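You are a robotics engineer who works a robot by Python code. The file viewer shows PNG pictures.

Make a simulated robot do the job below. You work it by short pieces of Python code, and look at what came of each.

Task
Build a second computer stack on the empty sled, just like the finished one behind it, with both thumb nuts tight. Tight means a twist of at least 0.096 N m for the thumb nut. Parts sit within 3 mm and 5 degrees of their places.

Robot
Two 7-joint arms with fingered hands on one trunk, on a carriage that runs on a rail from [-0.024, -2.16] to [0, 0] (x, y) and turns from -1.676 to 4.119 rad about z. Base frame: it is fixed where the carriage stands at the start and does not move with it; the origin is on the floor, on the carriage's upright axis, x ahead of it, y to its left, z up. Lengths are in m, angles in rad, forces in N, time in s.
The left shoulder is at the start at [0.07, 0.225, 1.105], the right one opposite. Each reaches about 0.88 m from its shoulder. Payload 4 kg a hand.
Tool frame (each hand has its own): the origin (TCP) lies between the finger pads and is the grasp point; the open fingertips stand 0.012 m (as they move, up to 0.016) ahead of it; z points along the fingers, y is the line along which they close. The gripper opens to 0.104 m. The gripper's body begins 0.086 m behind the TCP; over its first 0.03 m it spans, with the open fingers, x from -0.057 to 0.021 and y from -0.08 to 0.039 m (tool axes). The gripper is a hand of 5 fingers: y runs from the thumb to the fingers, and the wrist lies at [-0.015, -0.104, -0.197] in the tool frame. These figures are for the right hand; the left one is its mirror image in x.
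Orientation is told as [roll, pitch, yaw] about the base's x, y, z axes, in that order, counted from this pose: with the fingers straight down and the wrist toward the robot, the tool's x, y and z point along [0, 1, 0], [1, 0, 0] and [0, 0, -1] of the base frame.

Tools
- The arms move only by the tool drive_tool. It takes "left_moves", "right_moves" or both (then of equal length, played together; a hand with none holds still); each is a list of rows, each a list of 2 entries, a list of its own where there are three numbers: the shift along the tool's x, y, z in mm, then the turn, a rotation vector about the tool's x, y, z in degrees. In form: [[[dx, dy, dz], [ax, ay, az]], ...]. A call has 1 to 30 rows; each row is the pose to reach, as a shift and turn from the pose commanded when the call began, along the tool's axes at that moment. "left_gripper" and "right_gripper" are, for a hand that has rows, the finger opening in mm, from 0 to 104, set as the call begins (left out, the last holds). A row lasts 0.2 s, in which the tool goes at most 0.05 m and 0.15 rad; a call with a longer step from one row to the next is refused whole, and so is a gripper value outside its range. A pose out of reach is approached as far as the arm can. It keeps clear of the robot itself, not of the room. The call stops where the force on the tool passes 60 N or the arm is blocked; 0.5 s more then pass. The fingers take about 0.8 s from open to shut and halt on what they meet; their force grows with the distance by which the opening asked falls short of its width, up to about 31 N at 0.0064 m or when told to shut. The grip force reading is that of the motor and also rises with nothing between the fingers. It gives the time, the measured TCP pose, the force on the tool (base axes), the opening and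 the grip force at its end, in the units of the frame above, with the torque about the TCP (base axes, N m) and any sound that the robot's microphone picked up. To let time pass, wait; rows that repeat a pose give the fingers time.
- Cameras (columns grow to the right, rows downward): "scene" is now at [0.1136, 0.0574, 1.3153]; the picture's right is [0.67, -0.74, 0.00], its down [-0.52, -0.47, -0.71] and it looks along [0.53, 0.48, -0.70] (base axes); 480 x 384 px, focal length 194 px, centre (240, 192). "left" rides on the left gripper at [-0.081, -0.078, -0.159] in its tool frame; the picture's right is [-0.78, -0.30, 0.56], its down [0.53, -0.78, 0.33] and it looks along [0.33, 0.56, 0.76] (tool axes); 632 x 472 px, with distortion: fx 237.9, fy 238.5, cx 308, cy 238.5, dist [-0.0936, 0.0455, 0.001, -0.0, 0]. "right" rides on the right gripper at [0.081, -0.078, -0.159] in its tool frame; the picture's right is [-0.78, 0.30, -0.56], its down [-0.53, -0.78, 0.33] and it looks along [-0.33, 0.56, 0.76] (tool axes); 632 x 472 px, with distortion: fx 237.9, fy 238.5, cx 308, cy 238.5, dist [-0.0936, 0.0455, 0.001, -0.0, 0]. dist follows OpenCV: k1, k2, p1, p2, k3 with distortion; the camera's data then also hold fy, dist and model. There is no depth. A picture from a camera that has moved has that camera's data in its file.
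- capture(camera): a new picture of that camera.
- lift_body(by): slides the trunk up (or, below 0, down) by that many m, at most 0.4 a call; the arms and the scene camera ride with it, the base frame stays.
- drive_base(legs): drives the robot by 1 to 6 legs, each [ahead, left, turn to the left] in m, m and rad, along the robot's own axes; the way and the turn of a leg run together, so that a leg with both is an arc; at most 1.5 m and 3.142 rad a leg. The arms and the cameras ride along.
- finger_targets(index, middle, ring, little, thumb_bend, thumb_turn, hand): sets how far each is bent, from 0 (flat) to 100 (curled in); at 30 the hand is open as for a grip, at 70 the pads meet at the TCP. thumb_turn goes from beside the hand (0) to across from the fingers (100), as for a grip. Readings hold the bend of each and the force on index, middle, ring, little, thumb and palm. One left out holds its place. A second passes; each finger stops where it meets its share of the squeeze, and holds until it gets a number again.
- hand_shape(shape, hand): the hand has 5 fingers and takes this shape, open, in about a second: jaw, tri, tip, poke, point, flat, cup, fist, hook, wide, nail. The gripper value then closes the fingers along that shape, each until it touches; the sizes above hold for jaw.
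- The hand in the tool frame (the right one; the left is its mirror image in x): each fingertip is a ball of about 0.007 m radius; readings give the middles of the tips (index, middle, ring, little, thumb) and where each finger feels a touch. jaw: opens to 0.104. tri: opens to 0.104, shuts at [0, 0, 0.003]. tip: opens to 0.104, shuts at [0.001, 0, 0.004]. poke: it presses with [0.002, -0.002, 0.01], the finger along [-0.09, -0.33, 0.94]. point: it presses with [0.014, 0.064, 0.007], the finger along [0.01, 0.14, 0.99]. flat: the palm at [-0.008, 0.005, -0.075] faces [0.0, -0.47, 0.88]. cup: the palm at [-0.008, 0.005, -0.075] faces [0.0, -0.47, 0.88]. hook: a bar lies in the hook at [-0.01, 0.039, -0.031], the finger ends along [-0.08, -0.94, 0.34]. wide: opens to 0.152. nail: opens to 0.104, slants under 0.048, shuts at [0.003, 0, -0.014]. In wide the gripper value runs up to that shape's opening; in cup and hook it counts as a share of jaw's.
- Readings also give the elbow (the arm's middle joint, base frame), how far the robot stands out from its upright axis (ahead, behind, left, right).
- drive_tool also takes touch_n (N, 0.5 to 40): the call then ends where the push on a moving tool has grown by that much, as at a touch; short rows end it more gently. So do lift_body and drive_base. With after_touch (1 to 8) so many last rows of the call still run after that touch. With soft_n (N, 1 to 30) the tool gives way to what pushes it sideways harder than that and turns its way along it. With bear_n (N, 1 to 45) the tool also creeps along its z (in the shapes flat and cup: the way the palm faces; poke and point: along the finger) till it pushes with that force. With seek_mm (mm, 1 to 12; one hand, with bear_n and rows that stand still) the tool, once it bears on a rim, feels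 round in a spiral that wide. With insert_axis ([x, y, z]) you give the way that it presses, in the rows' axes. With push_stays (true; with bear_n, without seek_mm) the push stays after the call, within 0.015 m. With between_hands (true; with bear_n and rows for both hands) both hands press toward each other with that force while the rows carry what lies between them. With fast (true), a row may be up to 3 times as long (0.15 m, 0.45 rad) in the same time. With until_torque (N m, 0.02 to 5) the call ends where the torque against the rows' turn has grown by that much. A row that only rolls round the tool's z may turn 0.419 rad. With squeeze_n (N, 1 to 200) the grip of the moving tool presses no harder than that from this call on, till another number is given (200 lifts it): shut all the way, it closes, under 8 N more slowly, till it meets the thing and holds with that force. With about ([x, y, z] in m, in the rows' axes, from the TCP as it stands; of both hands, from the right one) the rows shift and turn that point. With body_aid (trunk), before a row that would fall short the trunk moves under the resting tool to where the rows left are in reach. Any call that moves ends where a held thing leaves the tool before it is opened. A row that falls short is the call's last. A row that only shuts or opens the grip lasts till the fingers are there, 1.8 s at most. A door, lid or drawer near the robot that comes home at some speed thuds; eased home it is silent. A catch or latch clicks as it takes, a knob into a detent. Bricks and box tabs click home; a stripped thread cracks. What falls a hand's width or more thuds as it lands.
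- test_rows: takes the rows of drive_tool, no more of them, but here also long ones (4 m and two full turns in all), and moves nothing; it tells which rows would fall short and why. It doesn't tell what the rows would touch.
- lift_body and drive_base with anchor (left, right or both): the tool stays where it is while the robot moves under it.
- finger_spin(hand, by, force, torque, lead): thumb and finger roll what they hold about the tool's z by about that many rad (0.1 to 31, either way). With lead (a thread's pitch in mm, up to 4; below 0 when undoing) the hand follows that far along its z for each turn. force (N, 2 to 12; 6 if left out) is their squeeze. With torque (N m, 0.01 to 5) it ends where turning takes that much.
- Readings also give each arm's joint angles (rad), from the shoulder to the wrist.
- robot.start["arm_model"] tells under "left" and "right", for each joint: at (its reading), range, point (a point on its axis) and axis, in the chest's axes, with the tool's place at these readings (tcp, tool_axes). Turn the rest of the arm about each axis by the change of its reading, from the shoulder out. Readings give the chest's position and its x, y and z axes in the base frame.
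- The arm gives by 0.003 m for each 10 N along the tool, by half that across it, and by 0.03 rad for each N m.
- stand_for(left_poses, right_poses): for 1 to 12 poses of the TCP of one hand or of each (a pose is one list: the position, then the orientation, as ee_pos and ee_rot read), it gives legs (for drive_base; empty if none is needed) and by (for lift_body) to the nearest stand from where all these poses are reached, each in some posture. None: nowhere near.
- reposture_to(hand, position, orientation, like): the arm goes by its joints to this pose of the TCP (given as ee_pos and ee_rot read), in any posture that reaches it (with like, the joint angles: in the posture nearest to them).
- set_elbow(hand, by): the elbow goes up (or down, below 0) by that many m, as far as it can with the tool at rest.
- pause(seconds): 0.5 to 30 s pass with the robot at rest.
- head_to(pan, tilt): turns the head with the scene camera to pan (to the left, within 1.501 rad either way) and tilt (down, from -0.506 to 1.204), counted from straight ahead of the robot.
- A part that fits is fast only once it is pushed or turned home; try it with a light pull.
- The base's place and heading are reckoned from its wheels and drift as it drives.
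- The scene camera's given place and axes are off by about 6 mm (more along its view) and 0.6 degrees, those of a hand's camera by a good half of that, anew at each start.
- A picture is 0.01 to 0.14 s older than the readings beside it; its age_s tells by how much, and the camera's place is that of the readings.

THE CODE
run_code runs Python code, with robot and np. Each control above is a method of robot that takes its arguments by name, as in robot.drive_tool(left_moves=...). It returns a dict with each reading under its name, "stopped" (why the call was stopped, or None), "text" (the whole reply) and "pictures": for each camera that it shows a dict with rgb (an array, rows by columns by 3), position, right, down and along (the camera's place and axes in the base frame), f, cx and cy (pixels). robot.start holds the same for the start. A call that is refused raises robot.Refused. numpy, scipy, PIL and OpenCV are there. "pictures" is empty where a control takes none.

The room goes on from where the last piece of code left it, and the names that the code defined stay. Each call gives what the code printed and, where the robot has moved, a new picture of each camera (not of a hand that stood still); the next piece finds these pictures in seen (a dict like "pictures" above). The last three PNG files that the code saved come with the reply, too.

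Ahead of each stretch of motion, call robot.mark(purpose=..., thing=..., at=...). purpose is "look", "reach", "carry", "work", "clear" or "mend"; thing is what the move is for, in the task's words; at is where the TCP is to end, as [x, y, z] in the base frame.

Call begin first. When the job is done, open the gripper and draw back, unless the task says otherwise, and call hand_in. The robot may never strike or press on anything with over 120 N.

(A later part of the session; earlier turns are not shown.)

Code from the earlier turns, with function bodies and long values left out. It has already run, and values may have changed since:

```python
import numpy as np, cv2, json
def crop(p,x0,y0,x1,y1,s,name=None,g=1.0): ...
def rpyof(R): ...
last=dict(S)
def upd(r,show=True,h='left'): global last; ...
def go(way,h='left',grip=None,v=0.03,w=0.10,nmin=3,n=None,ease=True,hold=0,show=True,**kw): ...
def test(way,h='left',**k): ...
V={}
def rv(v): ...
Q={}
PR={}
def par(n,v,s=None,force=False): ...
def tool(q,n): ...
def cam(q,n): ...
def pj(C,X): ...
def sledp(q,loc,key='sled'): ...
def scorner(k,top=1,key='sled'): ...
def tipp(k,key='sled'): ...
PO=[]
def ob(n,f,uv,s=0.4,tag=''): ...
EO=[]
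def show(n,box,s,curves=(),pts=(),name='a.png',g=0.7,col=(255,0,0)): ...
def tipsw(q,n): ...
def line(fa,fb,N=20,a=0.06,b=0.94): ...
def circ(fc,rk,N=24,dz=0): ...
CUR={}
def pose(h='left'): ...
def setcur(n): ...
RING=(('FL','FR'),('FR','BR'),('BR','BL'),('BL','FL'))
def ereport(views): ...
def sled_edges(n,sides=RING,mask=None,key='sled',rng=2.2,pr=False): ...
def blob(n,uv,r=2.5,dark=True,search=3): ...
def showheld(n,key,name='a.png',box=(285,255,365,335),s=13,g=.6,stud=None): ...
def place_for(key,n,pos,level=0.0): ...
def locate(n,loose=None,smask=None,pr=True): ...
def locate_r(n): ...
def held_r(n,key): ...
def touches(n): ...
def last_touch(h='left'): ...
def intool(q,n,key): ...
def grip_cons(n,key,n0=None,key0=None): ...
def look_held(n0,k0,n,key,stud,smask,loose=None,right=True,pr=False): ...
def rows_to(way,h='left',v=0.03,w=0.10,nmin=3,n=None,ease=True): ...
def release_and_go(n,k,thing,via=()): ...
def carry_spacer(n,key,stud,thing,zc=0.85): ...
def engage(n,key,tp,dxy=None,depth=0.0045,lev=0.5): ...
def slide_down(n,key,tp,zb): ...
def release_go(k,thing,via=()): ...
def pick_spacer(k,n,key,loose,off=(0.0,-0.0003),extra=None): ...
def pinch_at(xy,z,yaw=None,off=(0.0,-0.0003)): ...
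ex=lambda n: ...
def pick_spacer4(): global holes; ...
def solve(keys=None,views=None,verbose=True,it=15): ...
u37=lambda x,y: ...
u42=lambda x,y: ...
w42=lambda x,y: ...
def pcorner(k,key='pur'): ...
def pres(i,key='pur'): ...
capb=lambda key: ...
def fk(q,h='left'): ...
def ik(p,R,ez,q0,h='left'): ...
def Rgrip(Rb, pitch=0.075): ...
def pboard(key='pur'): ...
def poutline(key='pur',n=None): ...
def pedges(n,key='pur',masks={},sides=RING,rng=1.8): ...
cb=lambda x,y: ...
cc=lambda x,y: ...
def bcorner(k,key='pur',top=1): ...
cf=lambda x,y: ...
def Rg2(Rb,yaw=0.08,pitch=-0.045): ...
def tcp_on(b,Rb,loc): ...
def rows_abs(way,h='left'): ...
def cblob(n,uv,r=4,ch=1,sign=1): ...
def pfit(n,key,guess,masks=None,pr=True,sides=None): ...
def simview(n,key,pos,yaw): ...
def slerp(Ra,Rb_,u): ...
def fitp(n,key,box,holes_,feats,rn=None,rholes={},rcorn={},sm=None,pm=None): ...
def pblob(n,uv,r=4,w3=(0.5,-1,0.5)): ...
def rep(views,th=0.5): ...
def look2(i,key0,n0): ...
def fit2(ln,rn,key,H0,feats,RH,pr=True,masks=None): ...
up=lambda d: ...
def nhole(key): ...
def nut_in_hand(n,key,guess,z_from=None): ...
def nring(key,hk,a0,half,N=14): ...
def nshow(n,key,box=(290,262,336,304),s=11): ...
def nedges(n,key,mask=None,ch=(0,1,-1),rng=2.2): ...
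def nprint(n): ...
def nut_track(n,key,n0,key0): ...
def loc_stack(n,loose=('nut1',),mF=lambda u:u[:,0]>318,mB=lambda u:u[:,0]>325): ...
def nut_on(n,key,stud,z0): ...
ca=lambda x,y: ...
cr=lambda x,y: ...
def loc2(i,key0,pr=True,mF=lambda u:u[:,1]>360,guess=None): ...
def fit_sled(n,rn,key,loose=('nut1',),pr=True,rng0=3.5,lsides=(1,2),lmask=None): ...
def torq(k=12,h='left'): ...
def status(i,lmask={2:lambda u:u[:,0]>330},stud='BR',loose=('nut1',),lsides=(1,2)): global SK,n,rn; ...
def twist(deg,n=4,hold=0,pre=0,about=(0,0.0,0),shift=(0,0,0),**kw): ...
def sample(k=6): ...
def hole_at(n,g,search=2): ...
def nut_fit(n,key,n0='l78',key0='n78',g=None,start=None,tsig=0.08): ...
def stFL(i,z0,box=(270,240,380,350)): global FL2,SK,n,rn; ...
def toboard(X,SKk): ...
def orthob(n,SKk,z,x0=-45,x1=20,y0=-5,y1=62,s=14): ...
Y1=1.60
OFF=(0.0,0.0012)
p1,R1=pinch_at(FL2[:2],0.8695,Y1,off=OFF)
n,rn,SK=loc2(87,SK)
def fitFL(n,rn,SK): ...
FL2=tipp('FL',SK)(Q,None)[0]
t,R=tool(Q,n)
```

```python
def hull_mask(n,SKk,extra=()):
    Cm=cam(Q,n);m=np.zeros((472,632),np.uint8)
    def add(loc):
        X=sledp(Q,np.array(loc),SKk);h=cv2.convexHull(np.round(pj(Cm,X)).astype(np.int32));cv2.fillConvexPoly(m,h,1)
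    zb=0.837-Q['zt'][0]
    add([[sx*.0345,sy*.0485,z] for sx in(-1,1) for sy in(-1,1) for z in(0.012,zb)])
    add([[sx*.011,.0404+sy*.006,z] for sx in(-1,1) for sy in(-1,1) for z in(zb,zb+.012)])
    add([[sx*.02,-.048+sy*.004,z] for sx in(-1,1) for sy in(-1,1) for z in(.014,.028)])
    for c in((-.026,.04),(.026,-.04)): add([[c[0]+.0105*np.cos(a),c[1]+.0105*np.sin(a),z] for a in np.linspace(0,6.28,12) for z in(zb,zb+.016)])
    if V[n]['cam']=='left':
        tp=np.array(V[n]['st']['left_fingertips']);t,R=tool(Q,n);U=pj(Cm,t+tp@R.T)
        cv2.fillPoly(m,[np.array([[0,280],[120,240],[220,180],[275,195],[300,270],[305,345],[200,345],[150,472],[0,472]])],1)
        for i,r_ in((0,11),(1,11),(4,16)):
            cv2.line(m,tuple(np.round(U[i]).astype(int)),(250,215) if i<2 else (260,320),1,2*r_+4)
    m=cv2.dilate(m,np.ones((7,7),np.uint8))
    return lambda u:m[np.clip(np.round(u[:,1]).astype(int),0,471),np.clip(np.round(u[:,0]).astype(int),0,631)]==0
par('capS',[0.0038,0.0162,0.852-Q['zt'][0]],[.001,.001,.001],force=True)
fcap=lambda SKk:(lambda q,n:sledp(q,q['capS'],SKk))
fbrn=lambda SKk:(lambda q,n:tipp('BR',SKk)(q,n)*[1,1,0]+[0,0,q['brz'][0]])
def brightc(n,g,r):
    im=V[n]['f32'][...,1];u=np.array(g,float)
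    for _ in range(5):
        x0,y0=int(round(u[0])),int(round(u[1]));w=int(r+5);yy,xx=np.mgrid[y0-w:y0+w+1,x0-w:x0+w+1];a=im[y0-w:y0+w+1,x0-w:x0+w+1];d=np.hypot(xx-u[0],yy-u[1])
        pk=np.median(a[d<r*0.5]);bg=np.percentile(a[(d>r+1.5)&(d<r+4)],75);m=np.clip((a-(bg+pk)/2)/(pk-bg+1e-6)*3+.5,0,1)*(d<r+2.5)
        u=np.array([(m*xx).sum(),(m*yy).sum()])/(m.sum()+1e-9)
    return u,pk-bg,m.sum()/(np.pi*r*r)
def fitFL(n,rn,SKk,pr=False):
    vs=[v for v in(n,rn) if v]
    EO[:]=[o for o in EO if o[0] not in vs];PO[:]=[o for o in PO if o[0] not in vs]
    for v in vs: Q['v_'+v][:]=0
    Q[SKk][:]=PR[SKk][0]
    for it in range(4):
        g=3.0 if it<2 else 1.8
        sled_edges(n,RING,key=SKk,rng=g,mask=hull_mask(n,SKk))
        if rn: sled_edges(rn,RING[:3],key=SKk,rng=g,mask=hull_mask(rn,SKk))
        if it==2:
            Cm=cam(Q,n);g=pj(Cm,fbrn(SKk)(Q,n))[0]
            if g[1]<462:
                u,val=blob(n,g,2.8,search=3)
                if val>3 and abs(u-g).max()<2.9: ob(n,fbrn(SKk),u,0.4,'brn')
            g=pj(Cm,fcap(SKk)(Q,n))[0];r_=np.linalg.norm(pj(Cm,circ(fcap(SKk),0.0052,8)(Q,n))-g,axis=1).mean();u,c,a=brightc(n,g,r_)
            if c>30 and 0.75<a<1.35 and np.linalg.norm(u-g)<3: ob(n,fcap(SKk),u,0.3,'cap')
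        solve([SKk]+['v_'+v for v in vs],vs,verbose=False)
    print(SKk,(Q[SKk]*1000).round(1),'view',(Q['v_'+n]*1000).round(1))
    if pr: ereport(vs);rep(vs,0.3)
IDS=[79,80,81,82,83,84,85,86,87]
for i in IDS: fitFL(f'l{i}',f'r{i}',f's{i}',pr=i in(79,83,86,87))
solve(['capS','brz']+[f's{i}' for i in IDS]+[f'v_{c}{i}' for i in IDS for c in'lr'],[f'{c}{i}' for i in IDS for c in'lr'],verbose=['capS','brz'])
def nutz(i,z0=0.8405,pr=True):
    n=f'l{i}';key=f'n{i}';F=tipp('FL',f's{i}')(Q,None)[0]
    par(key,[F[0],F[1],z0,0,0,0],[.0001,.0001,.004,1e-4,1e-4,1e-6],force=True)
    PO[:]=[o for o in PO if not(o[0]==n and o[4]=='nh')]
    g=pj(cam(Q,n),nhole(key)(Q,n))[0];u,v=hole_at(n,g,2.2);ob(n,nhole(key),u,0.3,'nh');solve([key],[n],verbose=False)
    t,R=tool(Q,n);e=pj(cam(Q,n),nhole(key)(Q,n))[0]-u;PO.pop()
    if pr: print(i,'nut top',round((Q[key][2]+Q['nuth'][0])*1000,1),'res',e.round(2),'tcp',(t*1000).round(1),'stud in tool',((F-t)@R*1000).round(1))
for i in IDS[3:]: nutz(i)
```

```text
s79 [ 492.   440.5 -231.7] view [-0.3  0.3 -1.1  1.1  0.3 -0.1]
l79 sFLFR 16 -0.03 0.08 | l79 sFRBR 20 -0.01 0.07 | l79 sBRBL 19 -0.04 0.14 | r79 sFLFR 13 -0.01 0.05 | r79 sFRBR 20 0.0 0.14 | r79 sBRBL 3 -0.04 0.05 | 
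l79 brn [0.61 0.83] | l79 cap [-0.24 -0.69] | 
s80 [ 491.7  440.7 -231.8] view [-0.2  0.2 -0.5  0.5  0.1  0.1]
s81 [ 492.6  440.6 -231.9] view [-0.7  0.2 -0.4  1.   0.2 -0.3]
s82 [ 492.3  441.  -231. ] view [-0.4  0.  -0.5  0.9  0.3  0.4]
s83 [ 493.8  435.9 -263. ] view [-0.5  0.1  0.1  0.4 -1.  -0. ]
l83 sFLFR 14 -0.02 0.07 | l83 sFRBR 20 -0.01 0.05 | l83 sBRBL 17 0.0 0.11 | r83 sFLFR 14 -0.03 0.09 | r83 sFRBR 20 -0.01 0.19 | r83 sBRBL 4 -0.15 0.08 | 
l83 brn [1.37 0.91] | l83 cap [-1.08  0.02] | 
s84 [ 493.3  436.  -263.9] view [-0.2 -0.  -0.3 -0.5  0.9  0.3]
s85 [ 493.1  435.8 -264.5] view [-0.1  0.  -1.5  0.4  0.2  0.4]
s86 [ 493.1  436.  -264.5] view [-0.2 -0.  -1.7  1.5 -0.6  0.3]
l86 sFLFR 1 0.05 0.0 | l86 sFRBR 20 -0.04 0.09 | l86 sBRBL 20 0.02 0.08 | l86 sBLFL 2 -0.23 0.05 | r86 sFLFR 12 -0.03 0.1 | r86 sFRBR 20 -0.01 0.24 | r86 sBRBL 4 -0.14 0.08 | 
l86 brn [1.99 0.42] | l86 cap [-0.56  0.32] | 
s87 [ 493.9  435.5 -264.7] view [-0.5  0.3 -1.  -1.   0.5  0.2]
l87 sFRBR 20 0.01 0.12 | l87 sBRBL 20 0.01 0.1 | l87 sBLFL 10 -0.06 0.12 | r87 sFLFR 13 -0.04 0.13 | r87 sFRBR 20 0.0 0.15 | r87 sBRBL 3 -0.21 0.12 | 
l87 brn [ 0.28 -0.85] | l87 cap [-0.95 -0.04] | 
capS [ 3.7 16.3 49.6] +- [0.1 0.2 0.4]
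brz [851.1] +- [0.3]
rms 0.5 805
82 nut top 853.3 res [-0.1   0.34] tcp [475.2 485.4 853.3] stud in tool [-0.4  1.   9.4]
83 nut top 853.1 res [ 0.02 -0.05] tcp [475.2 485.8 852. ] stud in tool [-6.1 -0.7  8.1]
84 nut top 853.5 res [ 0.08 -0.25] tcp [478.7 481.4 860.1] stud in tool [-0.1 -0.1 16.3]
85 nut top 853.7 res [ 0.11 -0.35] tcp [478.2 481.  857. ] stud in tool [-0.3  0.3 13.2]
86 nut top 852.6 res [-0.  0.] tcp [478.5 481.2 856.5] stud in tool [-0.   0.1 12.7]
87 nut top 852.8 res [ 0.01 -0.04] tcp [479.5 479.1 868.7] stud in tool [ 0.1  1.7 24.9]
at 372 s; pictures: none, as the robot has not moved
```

```python
r=upd(robot.drive_tool(left_moves=[[[0,0,0.5],[0,0,0]],[[0,0,1.0],[0,0,0]],[[0,0,1.5],[0,0,0]],[[0,0,2],[0,0,0]],[[0,0,2],[0,0,0]]],left_gripper=0,squeeze_n=9))
print(last['left_fingertips'],last_touch())
robot.mark(purpose='work',thing='thumb nut',at=[0.4793,0.4795,0.863])
r=upd(robot.drive_tool(left_moves=[[[0,0,0],[0,0,0]]]*5,bear_n=4))
print(last['left_fingertips'],last_touch())
def look(i):
    global n,rn,SK,FL2
    n,rn,SK=loc2(i,SK);fitFL(n,rn,SK);FL2=tipp('FL',SK)(Q,None)[0];t,R=tool(Q,n)
    print('tcp',(t*1000).round(1),rpyof(R).round(3),'stud in tool',((FL2-t)@R*1000).round(1))
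look(88)
show(n,(270,240,380,350),9,pts=[FL2,tipsw(Q,n)],name='a.png',g=0.6)
```

```text
t 379.2 stopped None
   ee_pos [0.4793, 0.479, 0.8678];   ee_rot [0.0, 0.002, 1.601];   contact_force [-0.8, 0.6, 0.4];   torque [-0.02, -0.01, 0.0];   finger_gap 0.0001;   grip_force 9.1;   finger forces [0.1, 0.0, 0.1, 0.1, 0.0, 0.0];   elbow [0.19, 0.5347, 1.0395];
   extra {"left joints allow a turn about the tool's z of": [4.712, -1.047]}
[[-0.0078, 0.0022, 0.0035], [0.0085, 0.0028, 0.0026], [0.0251, -0.0077, -0.0611], [0.036, -0.0066, -0.0665], [-0.0005, -0.005, 0.0011]] None
t 380.4 stopped None
   ee_pos [0.4811, 0.4782, 0.8644];   ee_rot [-0.003, 0.0, 1.602];   contact_force [-0.4, 1.8, 4.8];   torque [0.04, 0.0, 0.0];   finger_gap 0.0001;   grip_force 8.8;   finger forces [9.5, 0.0, 0.1, 0.0, 0.0, 0.0];   elbow [0.1935, 0.5347, 1.0354];
   extra {'left_mean force': [0.02, 0.39, 1.3], 'left_touch': [[-0.0053, 0.0019, 0.0081], None, None, None, None], 'right_mean force': [-0.18, -0.2, 0.08], "left joints allow a turn about the tool's z of": [4.712, -1.047]}
[[-0.0081, 0.0025, 0.004], [0.0078, 0.002, 0.0024], [0.0249, -0.0043, -0.0662], [0.0371, -0.0059, -0.071], [-0.0005, -0.005, 0.0011]] [[-0.0053, 0.0019, 0.0081], None, None, None, None]
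s88 [ 494.3  435.3 -265.6] view [-0.5  0.7 -0.9 -1.5  0.1  0.1]
tcp [480.2 479.2 863.5] [-0.003  0.002  1.602] stud in tool [ 0.4  1.4 19.6]
at 380 s; pictures: scene, left, a.png
```

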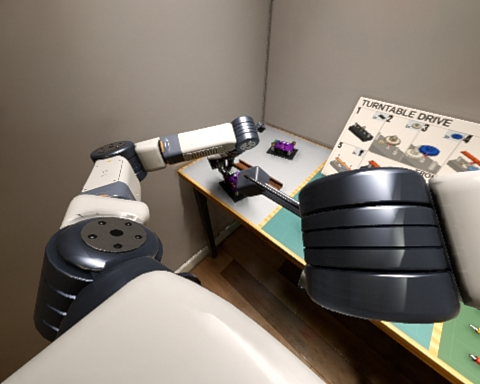

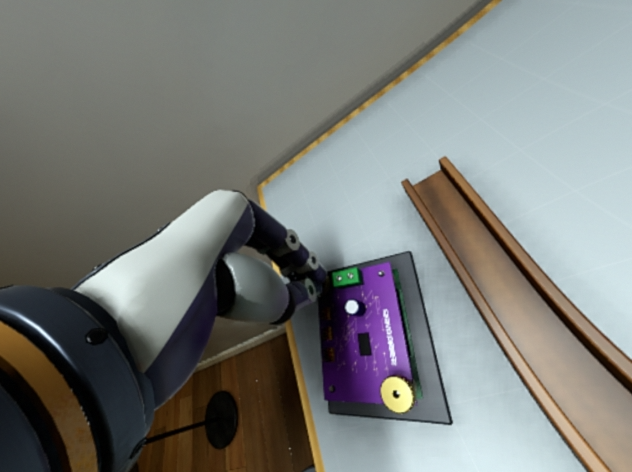

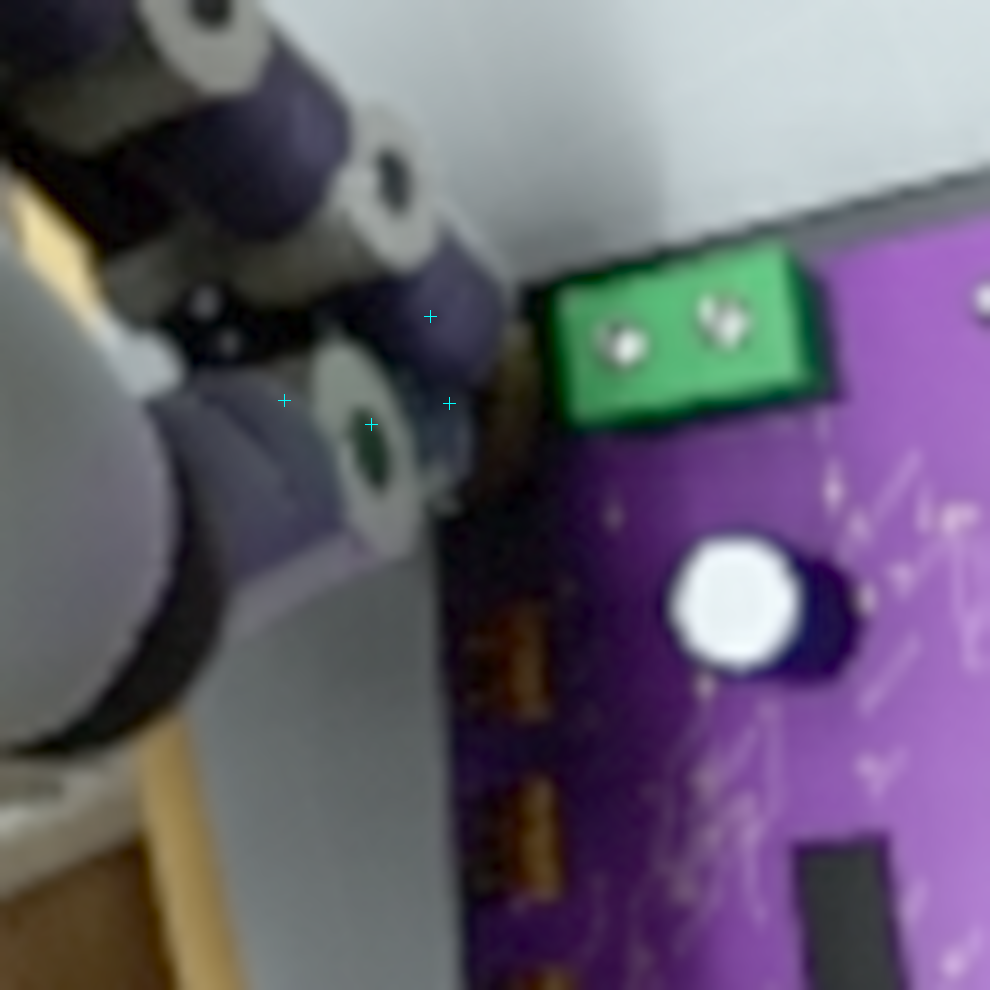

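```python
print(last['left_bend'])
r=upd(robot.drive_tool(left_moves=[[[0,0,-2.5],[0,0,0]],[[0,0,-3.5],[0,0,0]],[[0,0,-3.5],[0,0,0]]],left_gripper=1))
print(last['left_bend'],last['left_fingertips'],last_touch())
look(89)
show(n,(270,240,380,350),9,pts=[FL2,tipsw(Q,n)],name='a.png',g=0.6)
```

```text
[71.0, 71.0, 100.0, 100.0, 71.0, 100.0]
t 381.1 stopped None
   ee_pos [0.4794, 0.4789, 0.8658];   ee_rot [0.0, 0.002, 1.602];   contact_force [-0.2, -0.5, -0.1];   torque [0.01, -0.04, -0.01];   finger_gap 0.0001;   grip_force 8.9;   finger forces [0.0, 0.0, 0.0, 0.0, 0.0, 0.1];   elbow [0.1896, 0.5315, 1.0372];
   extra {"left joints allow a turn about the tool's z of": [4.712, -1.047]}
[70.0, 71.0, 100.0, 100.0, 71.0, 100.0] [[-0.0082, 0.0039, 0.0036], [0.0083, 0.0021, 0.003], [0.0249, -0.0043, -0.0662], [0.0371, -0.0059, -0.071], [-0.0005, -0.005, 0.0011]] None
s89 [ 493.8  435.6 -264. ] view [-0.2  0.6 -1.4 -1.8  0.3  0.5]
tcp [479.4 479.2 864.5] [0.001 0.003 1.602] stud in tool [ 0.1  1.6 20.6]
at 381 s; pictures: scene, a.png
```

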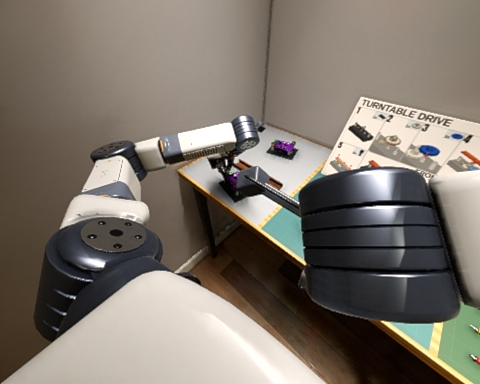

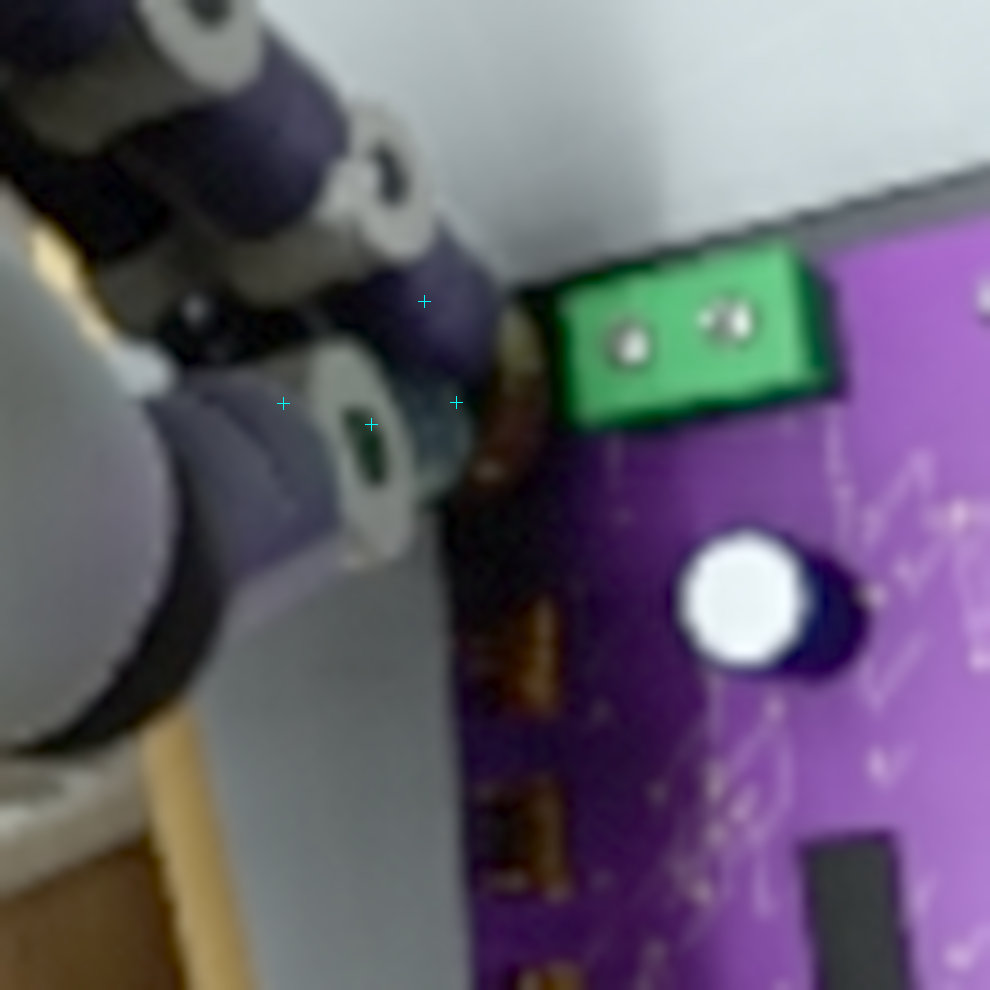

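```python
r=upd(robot.drive_tool(left_moves=[[[0,0,-0.5],[0,0,0]]]*2,left_gripper=6))
print(last['left_bend'],last['left_fingertips'],last_touch())
r=upd(robot.drive_tool(left_moves=[[[0,0,0],[0,0,0]]]*5,bear_n=5))
print(last['left_bend'],last['left_fingertips'],last_touch())
look(90)
show(n,(270,240,380,350),9,pts=[FL2,tipsw(Q,n)],name='a.png',g=0.6)
```

```text
t 382.1 stopped None
   ee_pos [0.4795, 0.479, 0.8659];   ee_rot [0.0, 0.002, 1.602];   contact_force [0.9, -0.1, -0.1];   torque [0.0, -0.02, -0.01];   finger_gap 0.005;   grip_force 0.0;   finger forces [0.0, 0.1, 0.1, 0.0, 0.0, 0.0];   elbow [0.1896, 0.5315, 1.0372];
   extra {"left joints allow a turn about the tool's z of": [4.712, -1.047]}
[68.0, 68.0, 95.0, 96.0, 68.0, 100.0] [[-0.0088, 0.0095, 0.0045], [0.0091, 0.0095, 0.0046], [0.0253, -0.0067, -0.0558], [0.0365, -0.0087, -0.062], [-0.0003, -0.0106, 0.0023]] None
t 383.5 stopped None
   ee_pos [0.4803, 0.4799, 0.8641];   ee_rot [-0.002, -0.001, 1.602];   contact_force [0.0, 1.2, 5.4];   torque [0.04, 0.01, 0.02];   finger_gap 0.0059;   grip_force 0.1;   finger forces [0.1, 5.6, 0.0, 0.0, 0.1, 0.0];   elbow [0.1887, 0.5342, 1.0345];
   extra {'left_mean force': [0.16, 0.76, 3.22], 'left_touch': [None, [0.0071, 0.007, 0.0115], None, None, None], 'right_mean force': [0.13, 0.06, 0.0], "left joints allow a turn about the tool's z of": [4.712, -1.047]}
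[68.0, 69.0, 95.0, 96.0, 68.0, 100.0] [[-0.0088, 0.0095, 0.0045], [0.0095, 0.0093, 0.0027], [0.0253, -0.0067, -0.0558], [0.0365, -0.0087, -0.062], [-0.0003, -0.0106, 0.0023]] [None, [0.0071, 0.007, 0.0115], None, None, None]
s90 [ 494.1  435.7 -264.1] view [-0.5  0.4 -0.6 -1.9 -0.1  0.1]
tcp [480.  480.3 862.6] [-0.002  0.001  1.602] stud in tool [ 0.4  0.7 18.7]
at 384 s; pictures: scene, left, a.png
```

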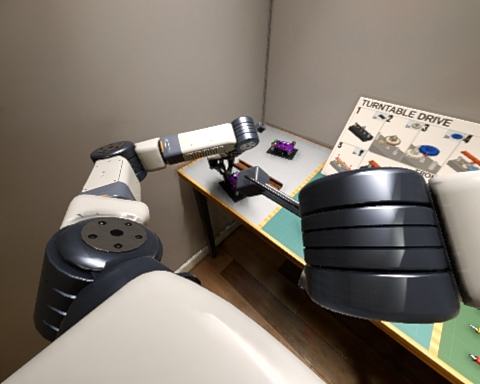

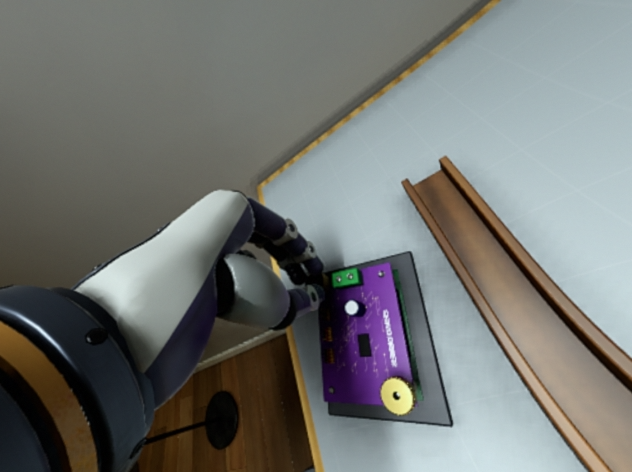

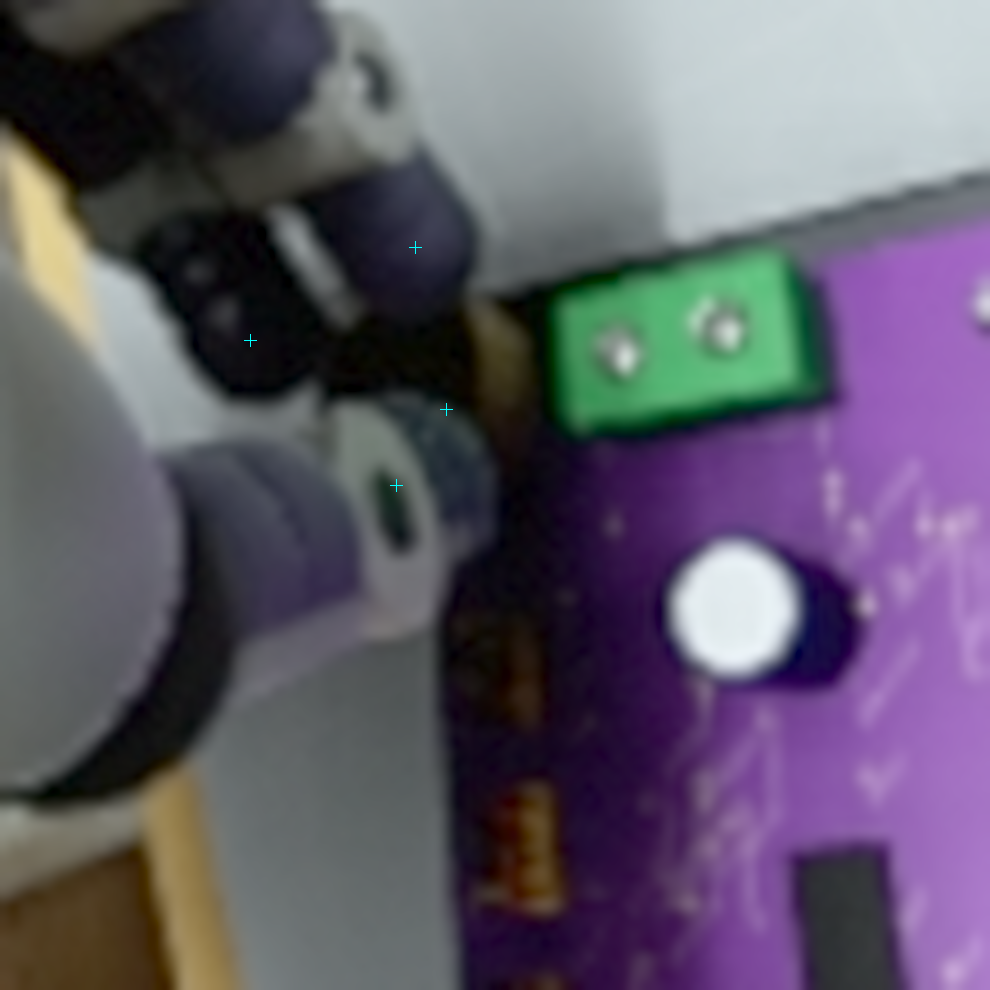

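```python
def easeu(n):
    tt=np.linspace(0,1,401);vv=np.minimum(1,0.4+tt/0.2)*np.clip((1-tt)/0.25+0.25,0,1);cs=np.r_[0,np.cumsum(vv[1:]+vv[:-1])]
    return np.interp(np.arange(1,n+1)/n,tt,cs/cs[-1])
def press_turn(deg,F,about,n=None,pre=0,hold=0,**kw):
    n=n or int(np.ceil(abs(deg)/6.7))
    rows=[[[0,0,0],[0,0,0]]]*pre+[[[0,0,0],[0,0,float(deg*u)]] for u in easeu(n)];rows+=[rows[-1]]*hold
    r=upd(robot.drive_tool(left_moves=rows,about=[float(a) for a in about],bear_n=F,**kw))
    print(last['left_fingertips'][:2],last['left_fingertips'][4]);return r
r=press_turn(70,8,(0.0004,0.0007,0),hold=2,until_torque=0.12)
look(91);print(last['left_joint angles'])
show(n,(270,240,380,350),9,pts=[FL2,tipsw(Q,n)],name='a.png',g=0.6)
```

```text
t 386.3 stopped None
   ee_pos [0.4782, 0.4801, 0.8659];   ee_rot [0.004, -0.006, 0.385];   contact_force [-2.4, -0.6, 8.5];   torque [0.08, -0.02, 0.03];   finger_gap 0.0048;   grip_force 0.1;   finger forces [0.0, 8.6, 0.1, 0.0, 0.0, 0.0];   elbow [0.084, 0.5646, 1.1171];
   extra {'left_mean force': [-2.75, -0.67, 8.51], 'left_touch': [None, [0.0084, 0.007, 0.0124], None, None, None], 'right_mean force': [-0.13, 0.18, 0.01], "left joints allow a turn about the tool's z of": [3.491, -2.269]}
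[[-0.0088, 0.0095, 0.0045], [0.0087, 0.0099, 0.0041]] [-0.0003, -0.0106, 0.0023]
s91 [ 493.6  435.5 -264.2] view [-0.1  0.  -1.9  0.5 -0.1  1. ]
tcp [478.2 479.4 863.1] [ 0.004 -0.007  0.386] stud in tool [ 0.9  1.1 19.2]
[0.763, 1.606, -0.946, 2.018, 0.958, -0.991, 1.025]
at 386 s; pictures: scene, left, a.png
```

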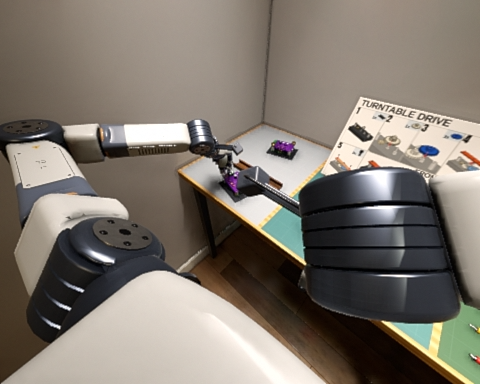

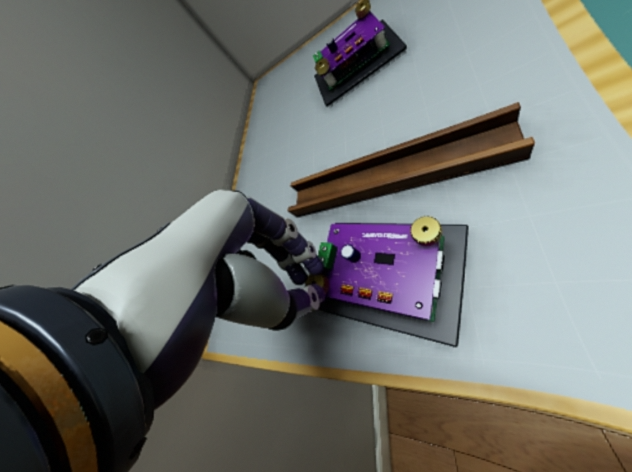

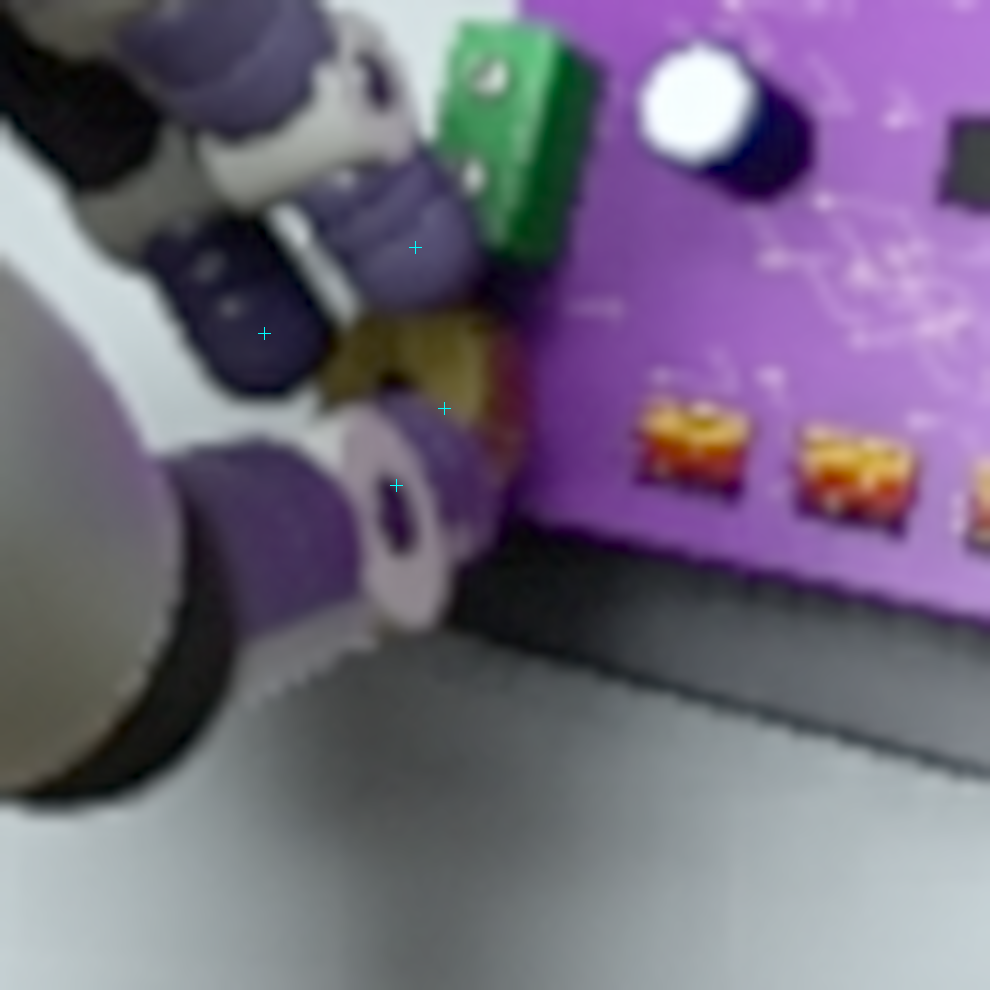

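```python
def drag(nutxy=None):
    t,R=tool(Q,n);F=np.array(last['left_mean force'])@R;c=(FL2-t)@R
    tc=[(i,np.array(x)) for i,x in enumerate(last_touch() or []) if x is not None]
    s=''
    for i,x in tc:
        d=(x-c)[:2];rad=d/np.linalg.norm(d);s+=f' finger{i} R={np.linalg.norm(d)*1000:.1f} z={(t[2]-x[2])*1000:.1f} Ft={-F[:2]@[-rad[1],rad[0]]:.2f} Fr={F[:2]@rad:.2f}'
    print('F tool',F.round(2),s,'torque',last['left_torque'][2])
drag()
def swing_back(yaw,off,Fprev,zhover,lift=0.004,nrows=None,grip=None,tilt=(0,0,0)):
    setcur(n);t,R=tool(Q,n)
    p1,R1=pinch_at(FL2[:2],zhover,yaw,off=off);R1=R1@rv(list(tilt));dz=np.array([0,0,0.0003*Fprev])
    ang=abs(rpyof(R)[2]-yaw)
    way=[(t+dz+[0,0,lift*0.8],slerp(R,R1,0.06)),((t+p1)/2+dz+[0,0,lift],slerp(R,R1,0.6)),(p1+dz,R1)]
    return go(way,n=nrows or int(np.ceil(ang/0.105))+2,v=0.006,w=0.12,grip=grip)
r=swing_back(1.60,(0.0,0.003),8.5,0.8655)
look(92);print(last['left_joint angles'],last_touch())
t,R=tool(Q,n);c=(FL2-t)@R
r=press_turn(65,15,(c[0],c[1],0),pre=2,hold=2,until_torque=0.15)
look(93);drag();print(last['left_joint angles'])
show(n,(270,240,380,350),9,pts=[FL2,tipsw(Q,n)],name='a.png',g=0.6)
```

```text
F tool [ 0.45 -2.74 -8.53]  finger1 R=9.5 z=850.7 Ft=2.44 Fr=-1.33 torque 0.03
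t 389.5 stopped None
   ee_pos [0.479, 0.4781, 0.8657];   ee_rot [0.007, 0.004, 1.596];   contact_force [-0.2, -0.8, 0.1];   torque [-0.05, 0.0, -0.01];   finger_gap 0.0053;   grip_force 0.1;   finger forces [0.0, 0.1, 0.0, 0.1, 0.1, 0.0];   elbow [0.1905, 0.5319, 1.034];
   extra {"left joints allow a turn about the tool's z of": [4.712, -1.047]}
s92 [ 493.7  435.6 -262.6] view [ 0.3  0.3 -1.  -1.1 -0.1  0.4]
tcp [479.4 478.4 863.9] [0.007 0.006 1.597] stud in tool [ 0.1  2.5 20. ]
[0.892, 1.175, -0.887, 1.852, 0.773, -2.014, 2.009] None
t 392.7 stopped None
   ee_pos [0.4771, 0.4793, 0.8642];   ee_rot [0.001, -0.006, 0.466];   contact_force [-4.6, -0.6, 16.8];   torque [0.13, -0.04, 0.01];   finger_gap 0.0046;   grip_force 0.1;   finger forces [0.0, 16.7, 0.0, 0.0, 0.1, 0.1];   elbow [0.0855, 0.5672, 1.1171];
   extra {'left_mean force': [-3.53, -1.02, 16.19], 'left_touch': [None, [0.008, 0.0069, 0.0112], None, None, None], 'right_mean force': [0.1, -0.09, -0.06], "left joints allow a turn about the tool's z of": [3.665, -2.094]}
[[-0.0088, 0.0095, 0.0045], [0.0093, 0.0083, 0.0034]] [-0.0003, -0.0106, 0.0023]
s93 [ 493.5  435.1 -262.8] view [-0.1  0.2 -1.5  0.1 -0.4  0.7]
tcp [477.4 478.9 862. ] [ 0.001 -0.007  0.466] stud in tool [ 0.6  1.9 18.1]
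F tool [  0.69  -3.5  -16.21]  finger1 R=8.9 z=850.8 Ft=3.29 Fr=-1.39 torque 0.01
[0.717, 1.587, -0.902, 2.023, 0.915, -1.047, 1.121]
at 393 s; pictures: scene, left, a.png
```

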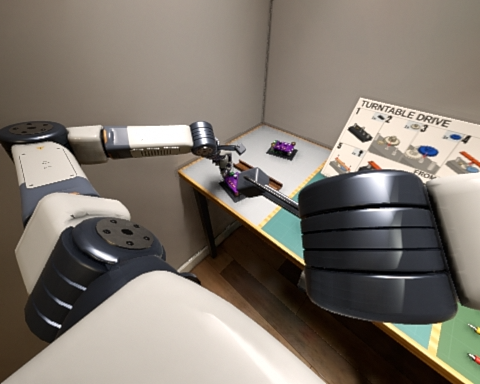

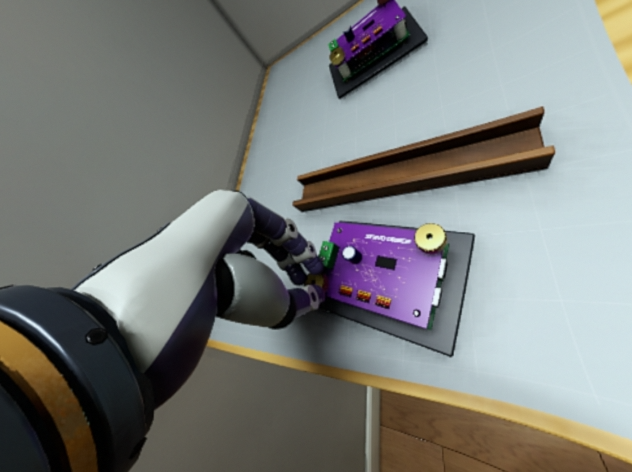

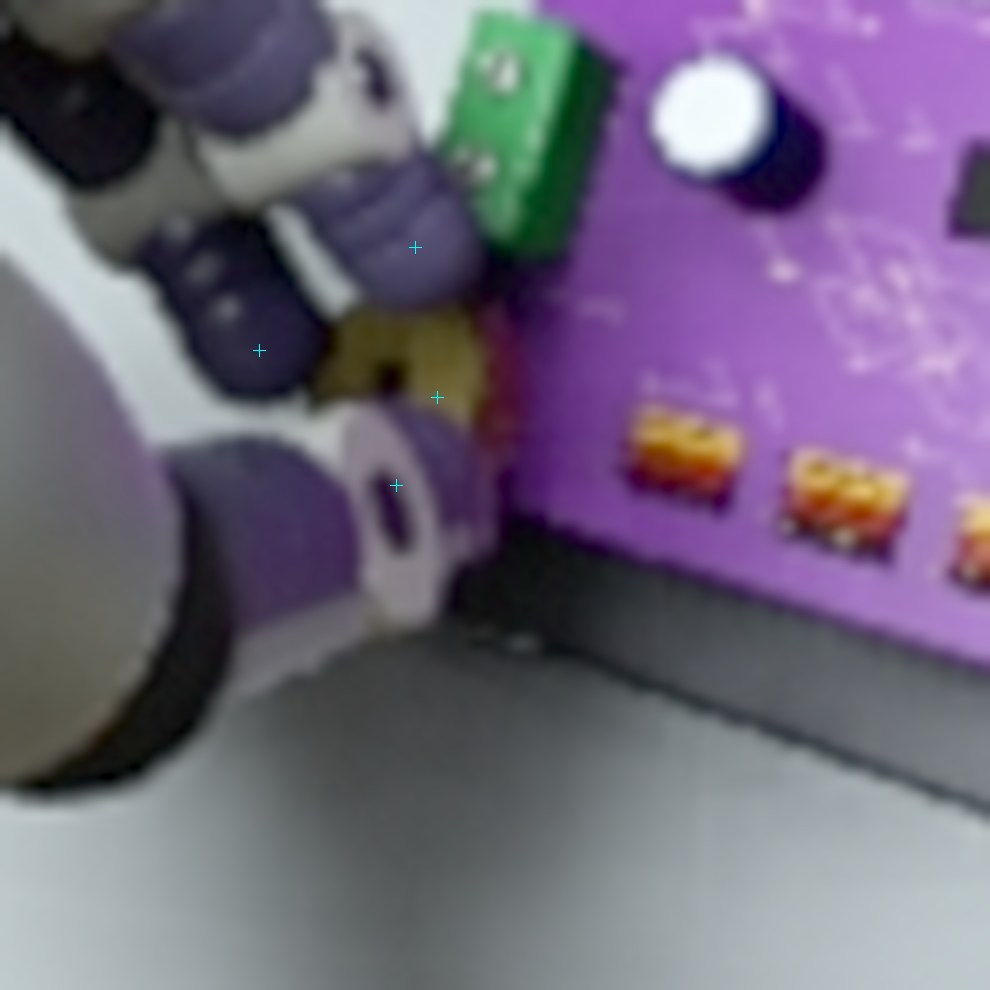

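```python
def crank(deg,F,r0,step=16,hold=2,**kw):
    k=int(np.ceil(deg/step));rows=[]
    for i in range(1,k+1):
        a=np.radians(deg*i/k);c,s=np.cos(a),np.sin(a);d=np.array([[c,-s],[s,c]])@r0-r0
        rows.append([[float(d[0]),float(d[1]),0],[0,0,0]])
    rows+=[rows[-1]]*hold
    r=upd(robot.drive_tool(left_moves=rows,bear_n=F,**kw));print(last['left_fingertips'][:2]);return r
def nut_top(i,z0):
    try: nutz(i,z0-Q['nuth'][0])
    except Exception as e: print(e)
nut_top(91,0.8525);nut_top(93,0.8523)
t,R=tool(Q,n);c=(FL2-t)@R
r0=(np.array([0.0082,0.0070])-c[:2])*1000;r0*=8.7/np.linalg.norm(r0);print(r0)
r=crank(360,13,r0)
look(94);drag();nut_top(94,0.8515)
show(n,(270,240,380,350),9,pts=[FL2,tipsw(Q,n)],name='a.png',g=0.6)
```

```text
91 nut top 853.4 res [-0.08  0.29] tcp [478.2 479.4 863.1] stud in tool [ 0.9  1.1 19.2]
93 nut top 852.4 res [ 0.14 -0.82] tcp [477.4 478.9 862. ] stud in tool [ 0.6  1.9 18.1]
[7.218 4.857]
t 398.3 stopped None
   ee_pos [0.4739, 0.4727, 0.8582];   ee_rot [-0.01, 0.007, 0.455];   contact_force [-8.2, -12.4, 14.4];   torque [-0.02, -0.01, -0.04];   finger_gap 0.0065;   grip_force 0.0;   finger forces [7.5, 10.1, 0.1, 0.1, 5.9, 0.0];   elbow [0.0892, 0.5662, 1.1153];
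   extra {'left_mean force': [-6.67, -11.66, 14.0], 'left_touch': [[-0.0052, 0.0129, 0.0084], [0.0051, 0.0036, 0.009], None, None, [0.0048, -0.0105, 0.0058]], 'right_mean force': [-0.14, -0.32, 0.13], "left joints allow a turn about the tool's z of": [3.665, -2.094]}
[[-0.0074, 0.0086, 0.0035], [0.0094, 0.0063, 0.0005]]
s94 [483.7 438.7 -93.8] view [ 0.7 -0.5 -1.  -0.  -0.4  0.8]
tcp [475.6 472.2 856.3] [-0.011  0.006  0.456] stud in tool [14.  -8.6 12.4]
F tool [ -7.69 -11.21 -13.85]  finger0 R=28.8 z=847.9 Ft=-13.20 Fr=-3.25 finger1 R=15.1 z=847.3 Ft=-12.81 Fr=-4.54 finger4 R=9.4 z=850.5 Ft=-9.44 Fr=9.78 torque -0.04
94 nut top 852.1 res [ 0.09 -0.68] tcp [475.6 472.2 856.3] stud in tool [14.  -8.6 12.4]
at 398 s; pictures: scene, left, a.png
```

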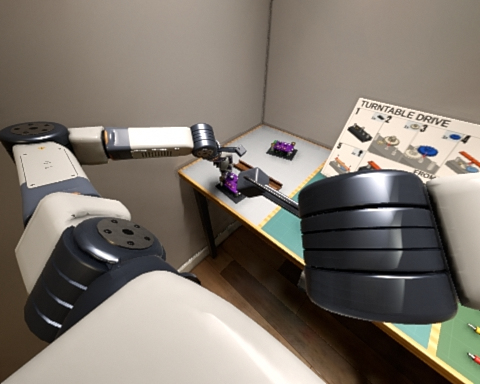

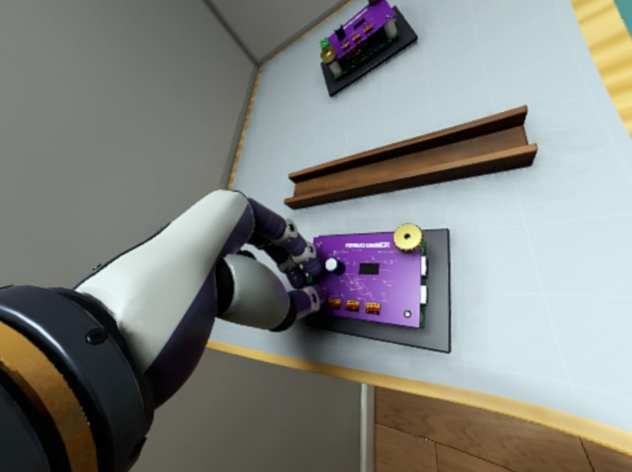

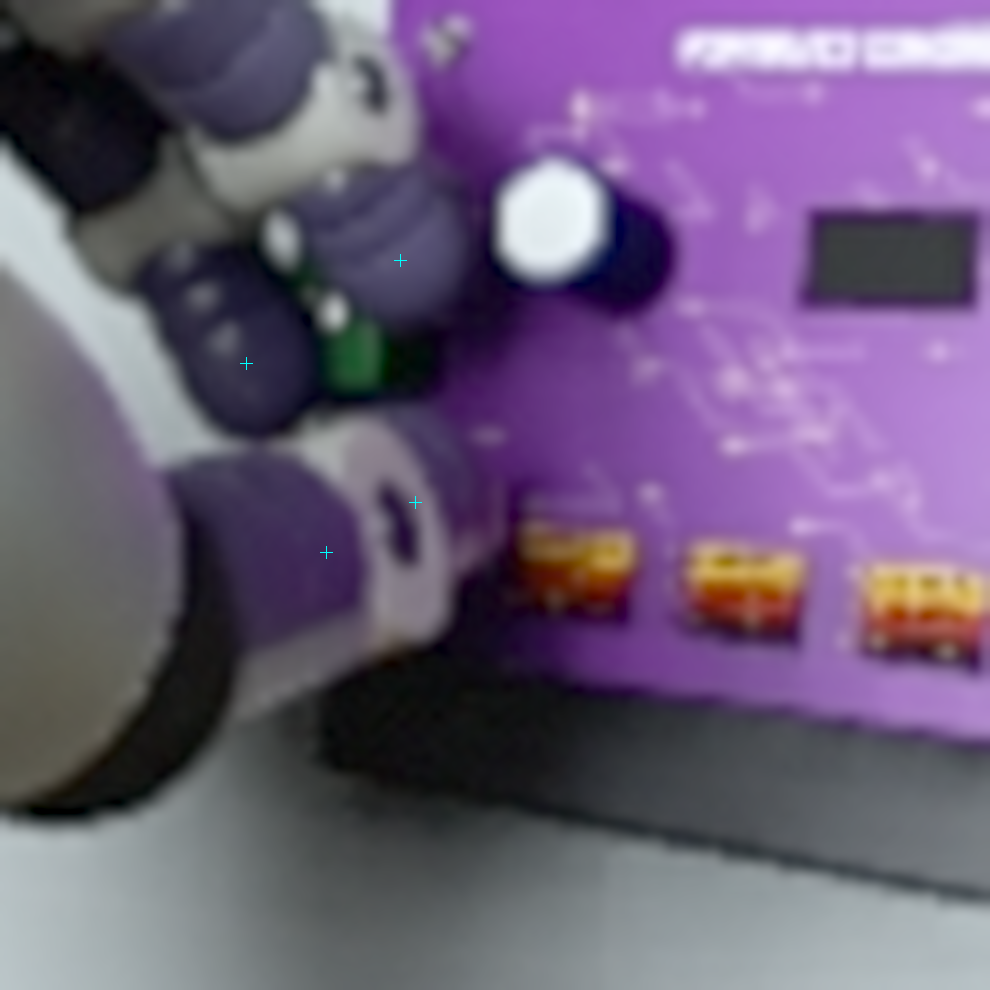

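```python
CUR.clear();t,R=pose()
robot.mark(purpose='mend',thing='thumb nut',at=[0.463,0.478,0.876])
row=lambda d:[(R.T@np.array(d,float)).round(3).tolist(),[0,0,0]]
r=upd(robot.drive_tool(left_moves=[row([-1.5,-2.5,1]),row([-2.5,-4.5,4]),row([-2.8,-5,10]),row([-3,-5,17]),row([-3,-5,21])]))
print(last['left_fingertips'],last_touch())
n,rn,SK=loc2(95,SK);fitFL(n,rn,SK,pr=True);FL2=tipp('FL',SK)(Q,None)[0];print(FL2,tool(Q,n)[0]);nut_top(95,0.852)
show(n,(260,200,480,380),5,curves=[line(scorner(a,1,SK),scorner(b_,1,SK))(Q,None) for a,b_ in RING],pts=[FL2],name='a.png',g=0.7)
show(rn,(0,0,180,170),5,curves=[line(scorner(a,0,SK),scorner(b_,0,SK))(Q,None) for a,b_ in RING[:2]],name='b.png',g=0.7)
```

```text
t 399.8 stopped None
   ee_pos [0.4743, 0.4761, 0.8707];   ee_rot [-0.006, 0.013, 0.462];   contact_force [-0.3, 0.5, 0.1];   torque [-0.04, 0.01, 0.02];   finger_gap 0.0075;   grip_force 0.0;   finger forces [0.0, 0.0, 0.0, 0.1, 0.0, 0.0];   elbow [0.0846, 0.5634, 1.1191];
   extra {"left joints allow a turn about the tool's z of": [3.665, -2.094]}
[[-0.0091, 0.0105, 0.0046], [0.0081, 0.0128, 0.0049], [0.0253, -0.0067, -0.0558], [0.0365, -0.0087, -0.062], [0.002, -0.0111, 0.003]] None
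s95 [ 484.7  441.5 -112.6] view [-0.3 -0.1 -1.4  0.4 -0.2  0.4]
l95 sFLFR 16 0.0 0.11 | l95 sFRBR 20 -0.02 0.09 | l95 sBRBL 2 0.07 0.05 | r95 sFLFR 12 -0.01 0.1 | r95 sFRBR 20 -0.01 0.22 | r95 sBRBL 3 -0.05 0.05 | 
l95 brn [-0.07 -0.35] | l95 cap [0.5  1.32] | 
[0.4635 0.484  0.8439] [0.4745 0.4756 0.8692]
95 nut top 848.6 res [-0.08  2.39] tcp [474.5 475.6 869.2] stud in tool [12.6 -5.8 25.4]
at 400 s; pictures: scene, left, a.png, b.png
```

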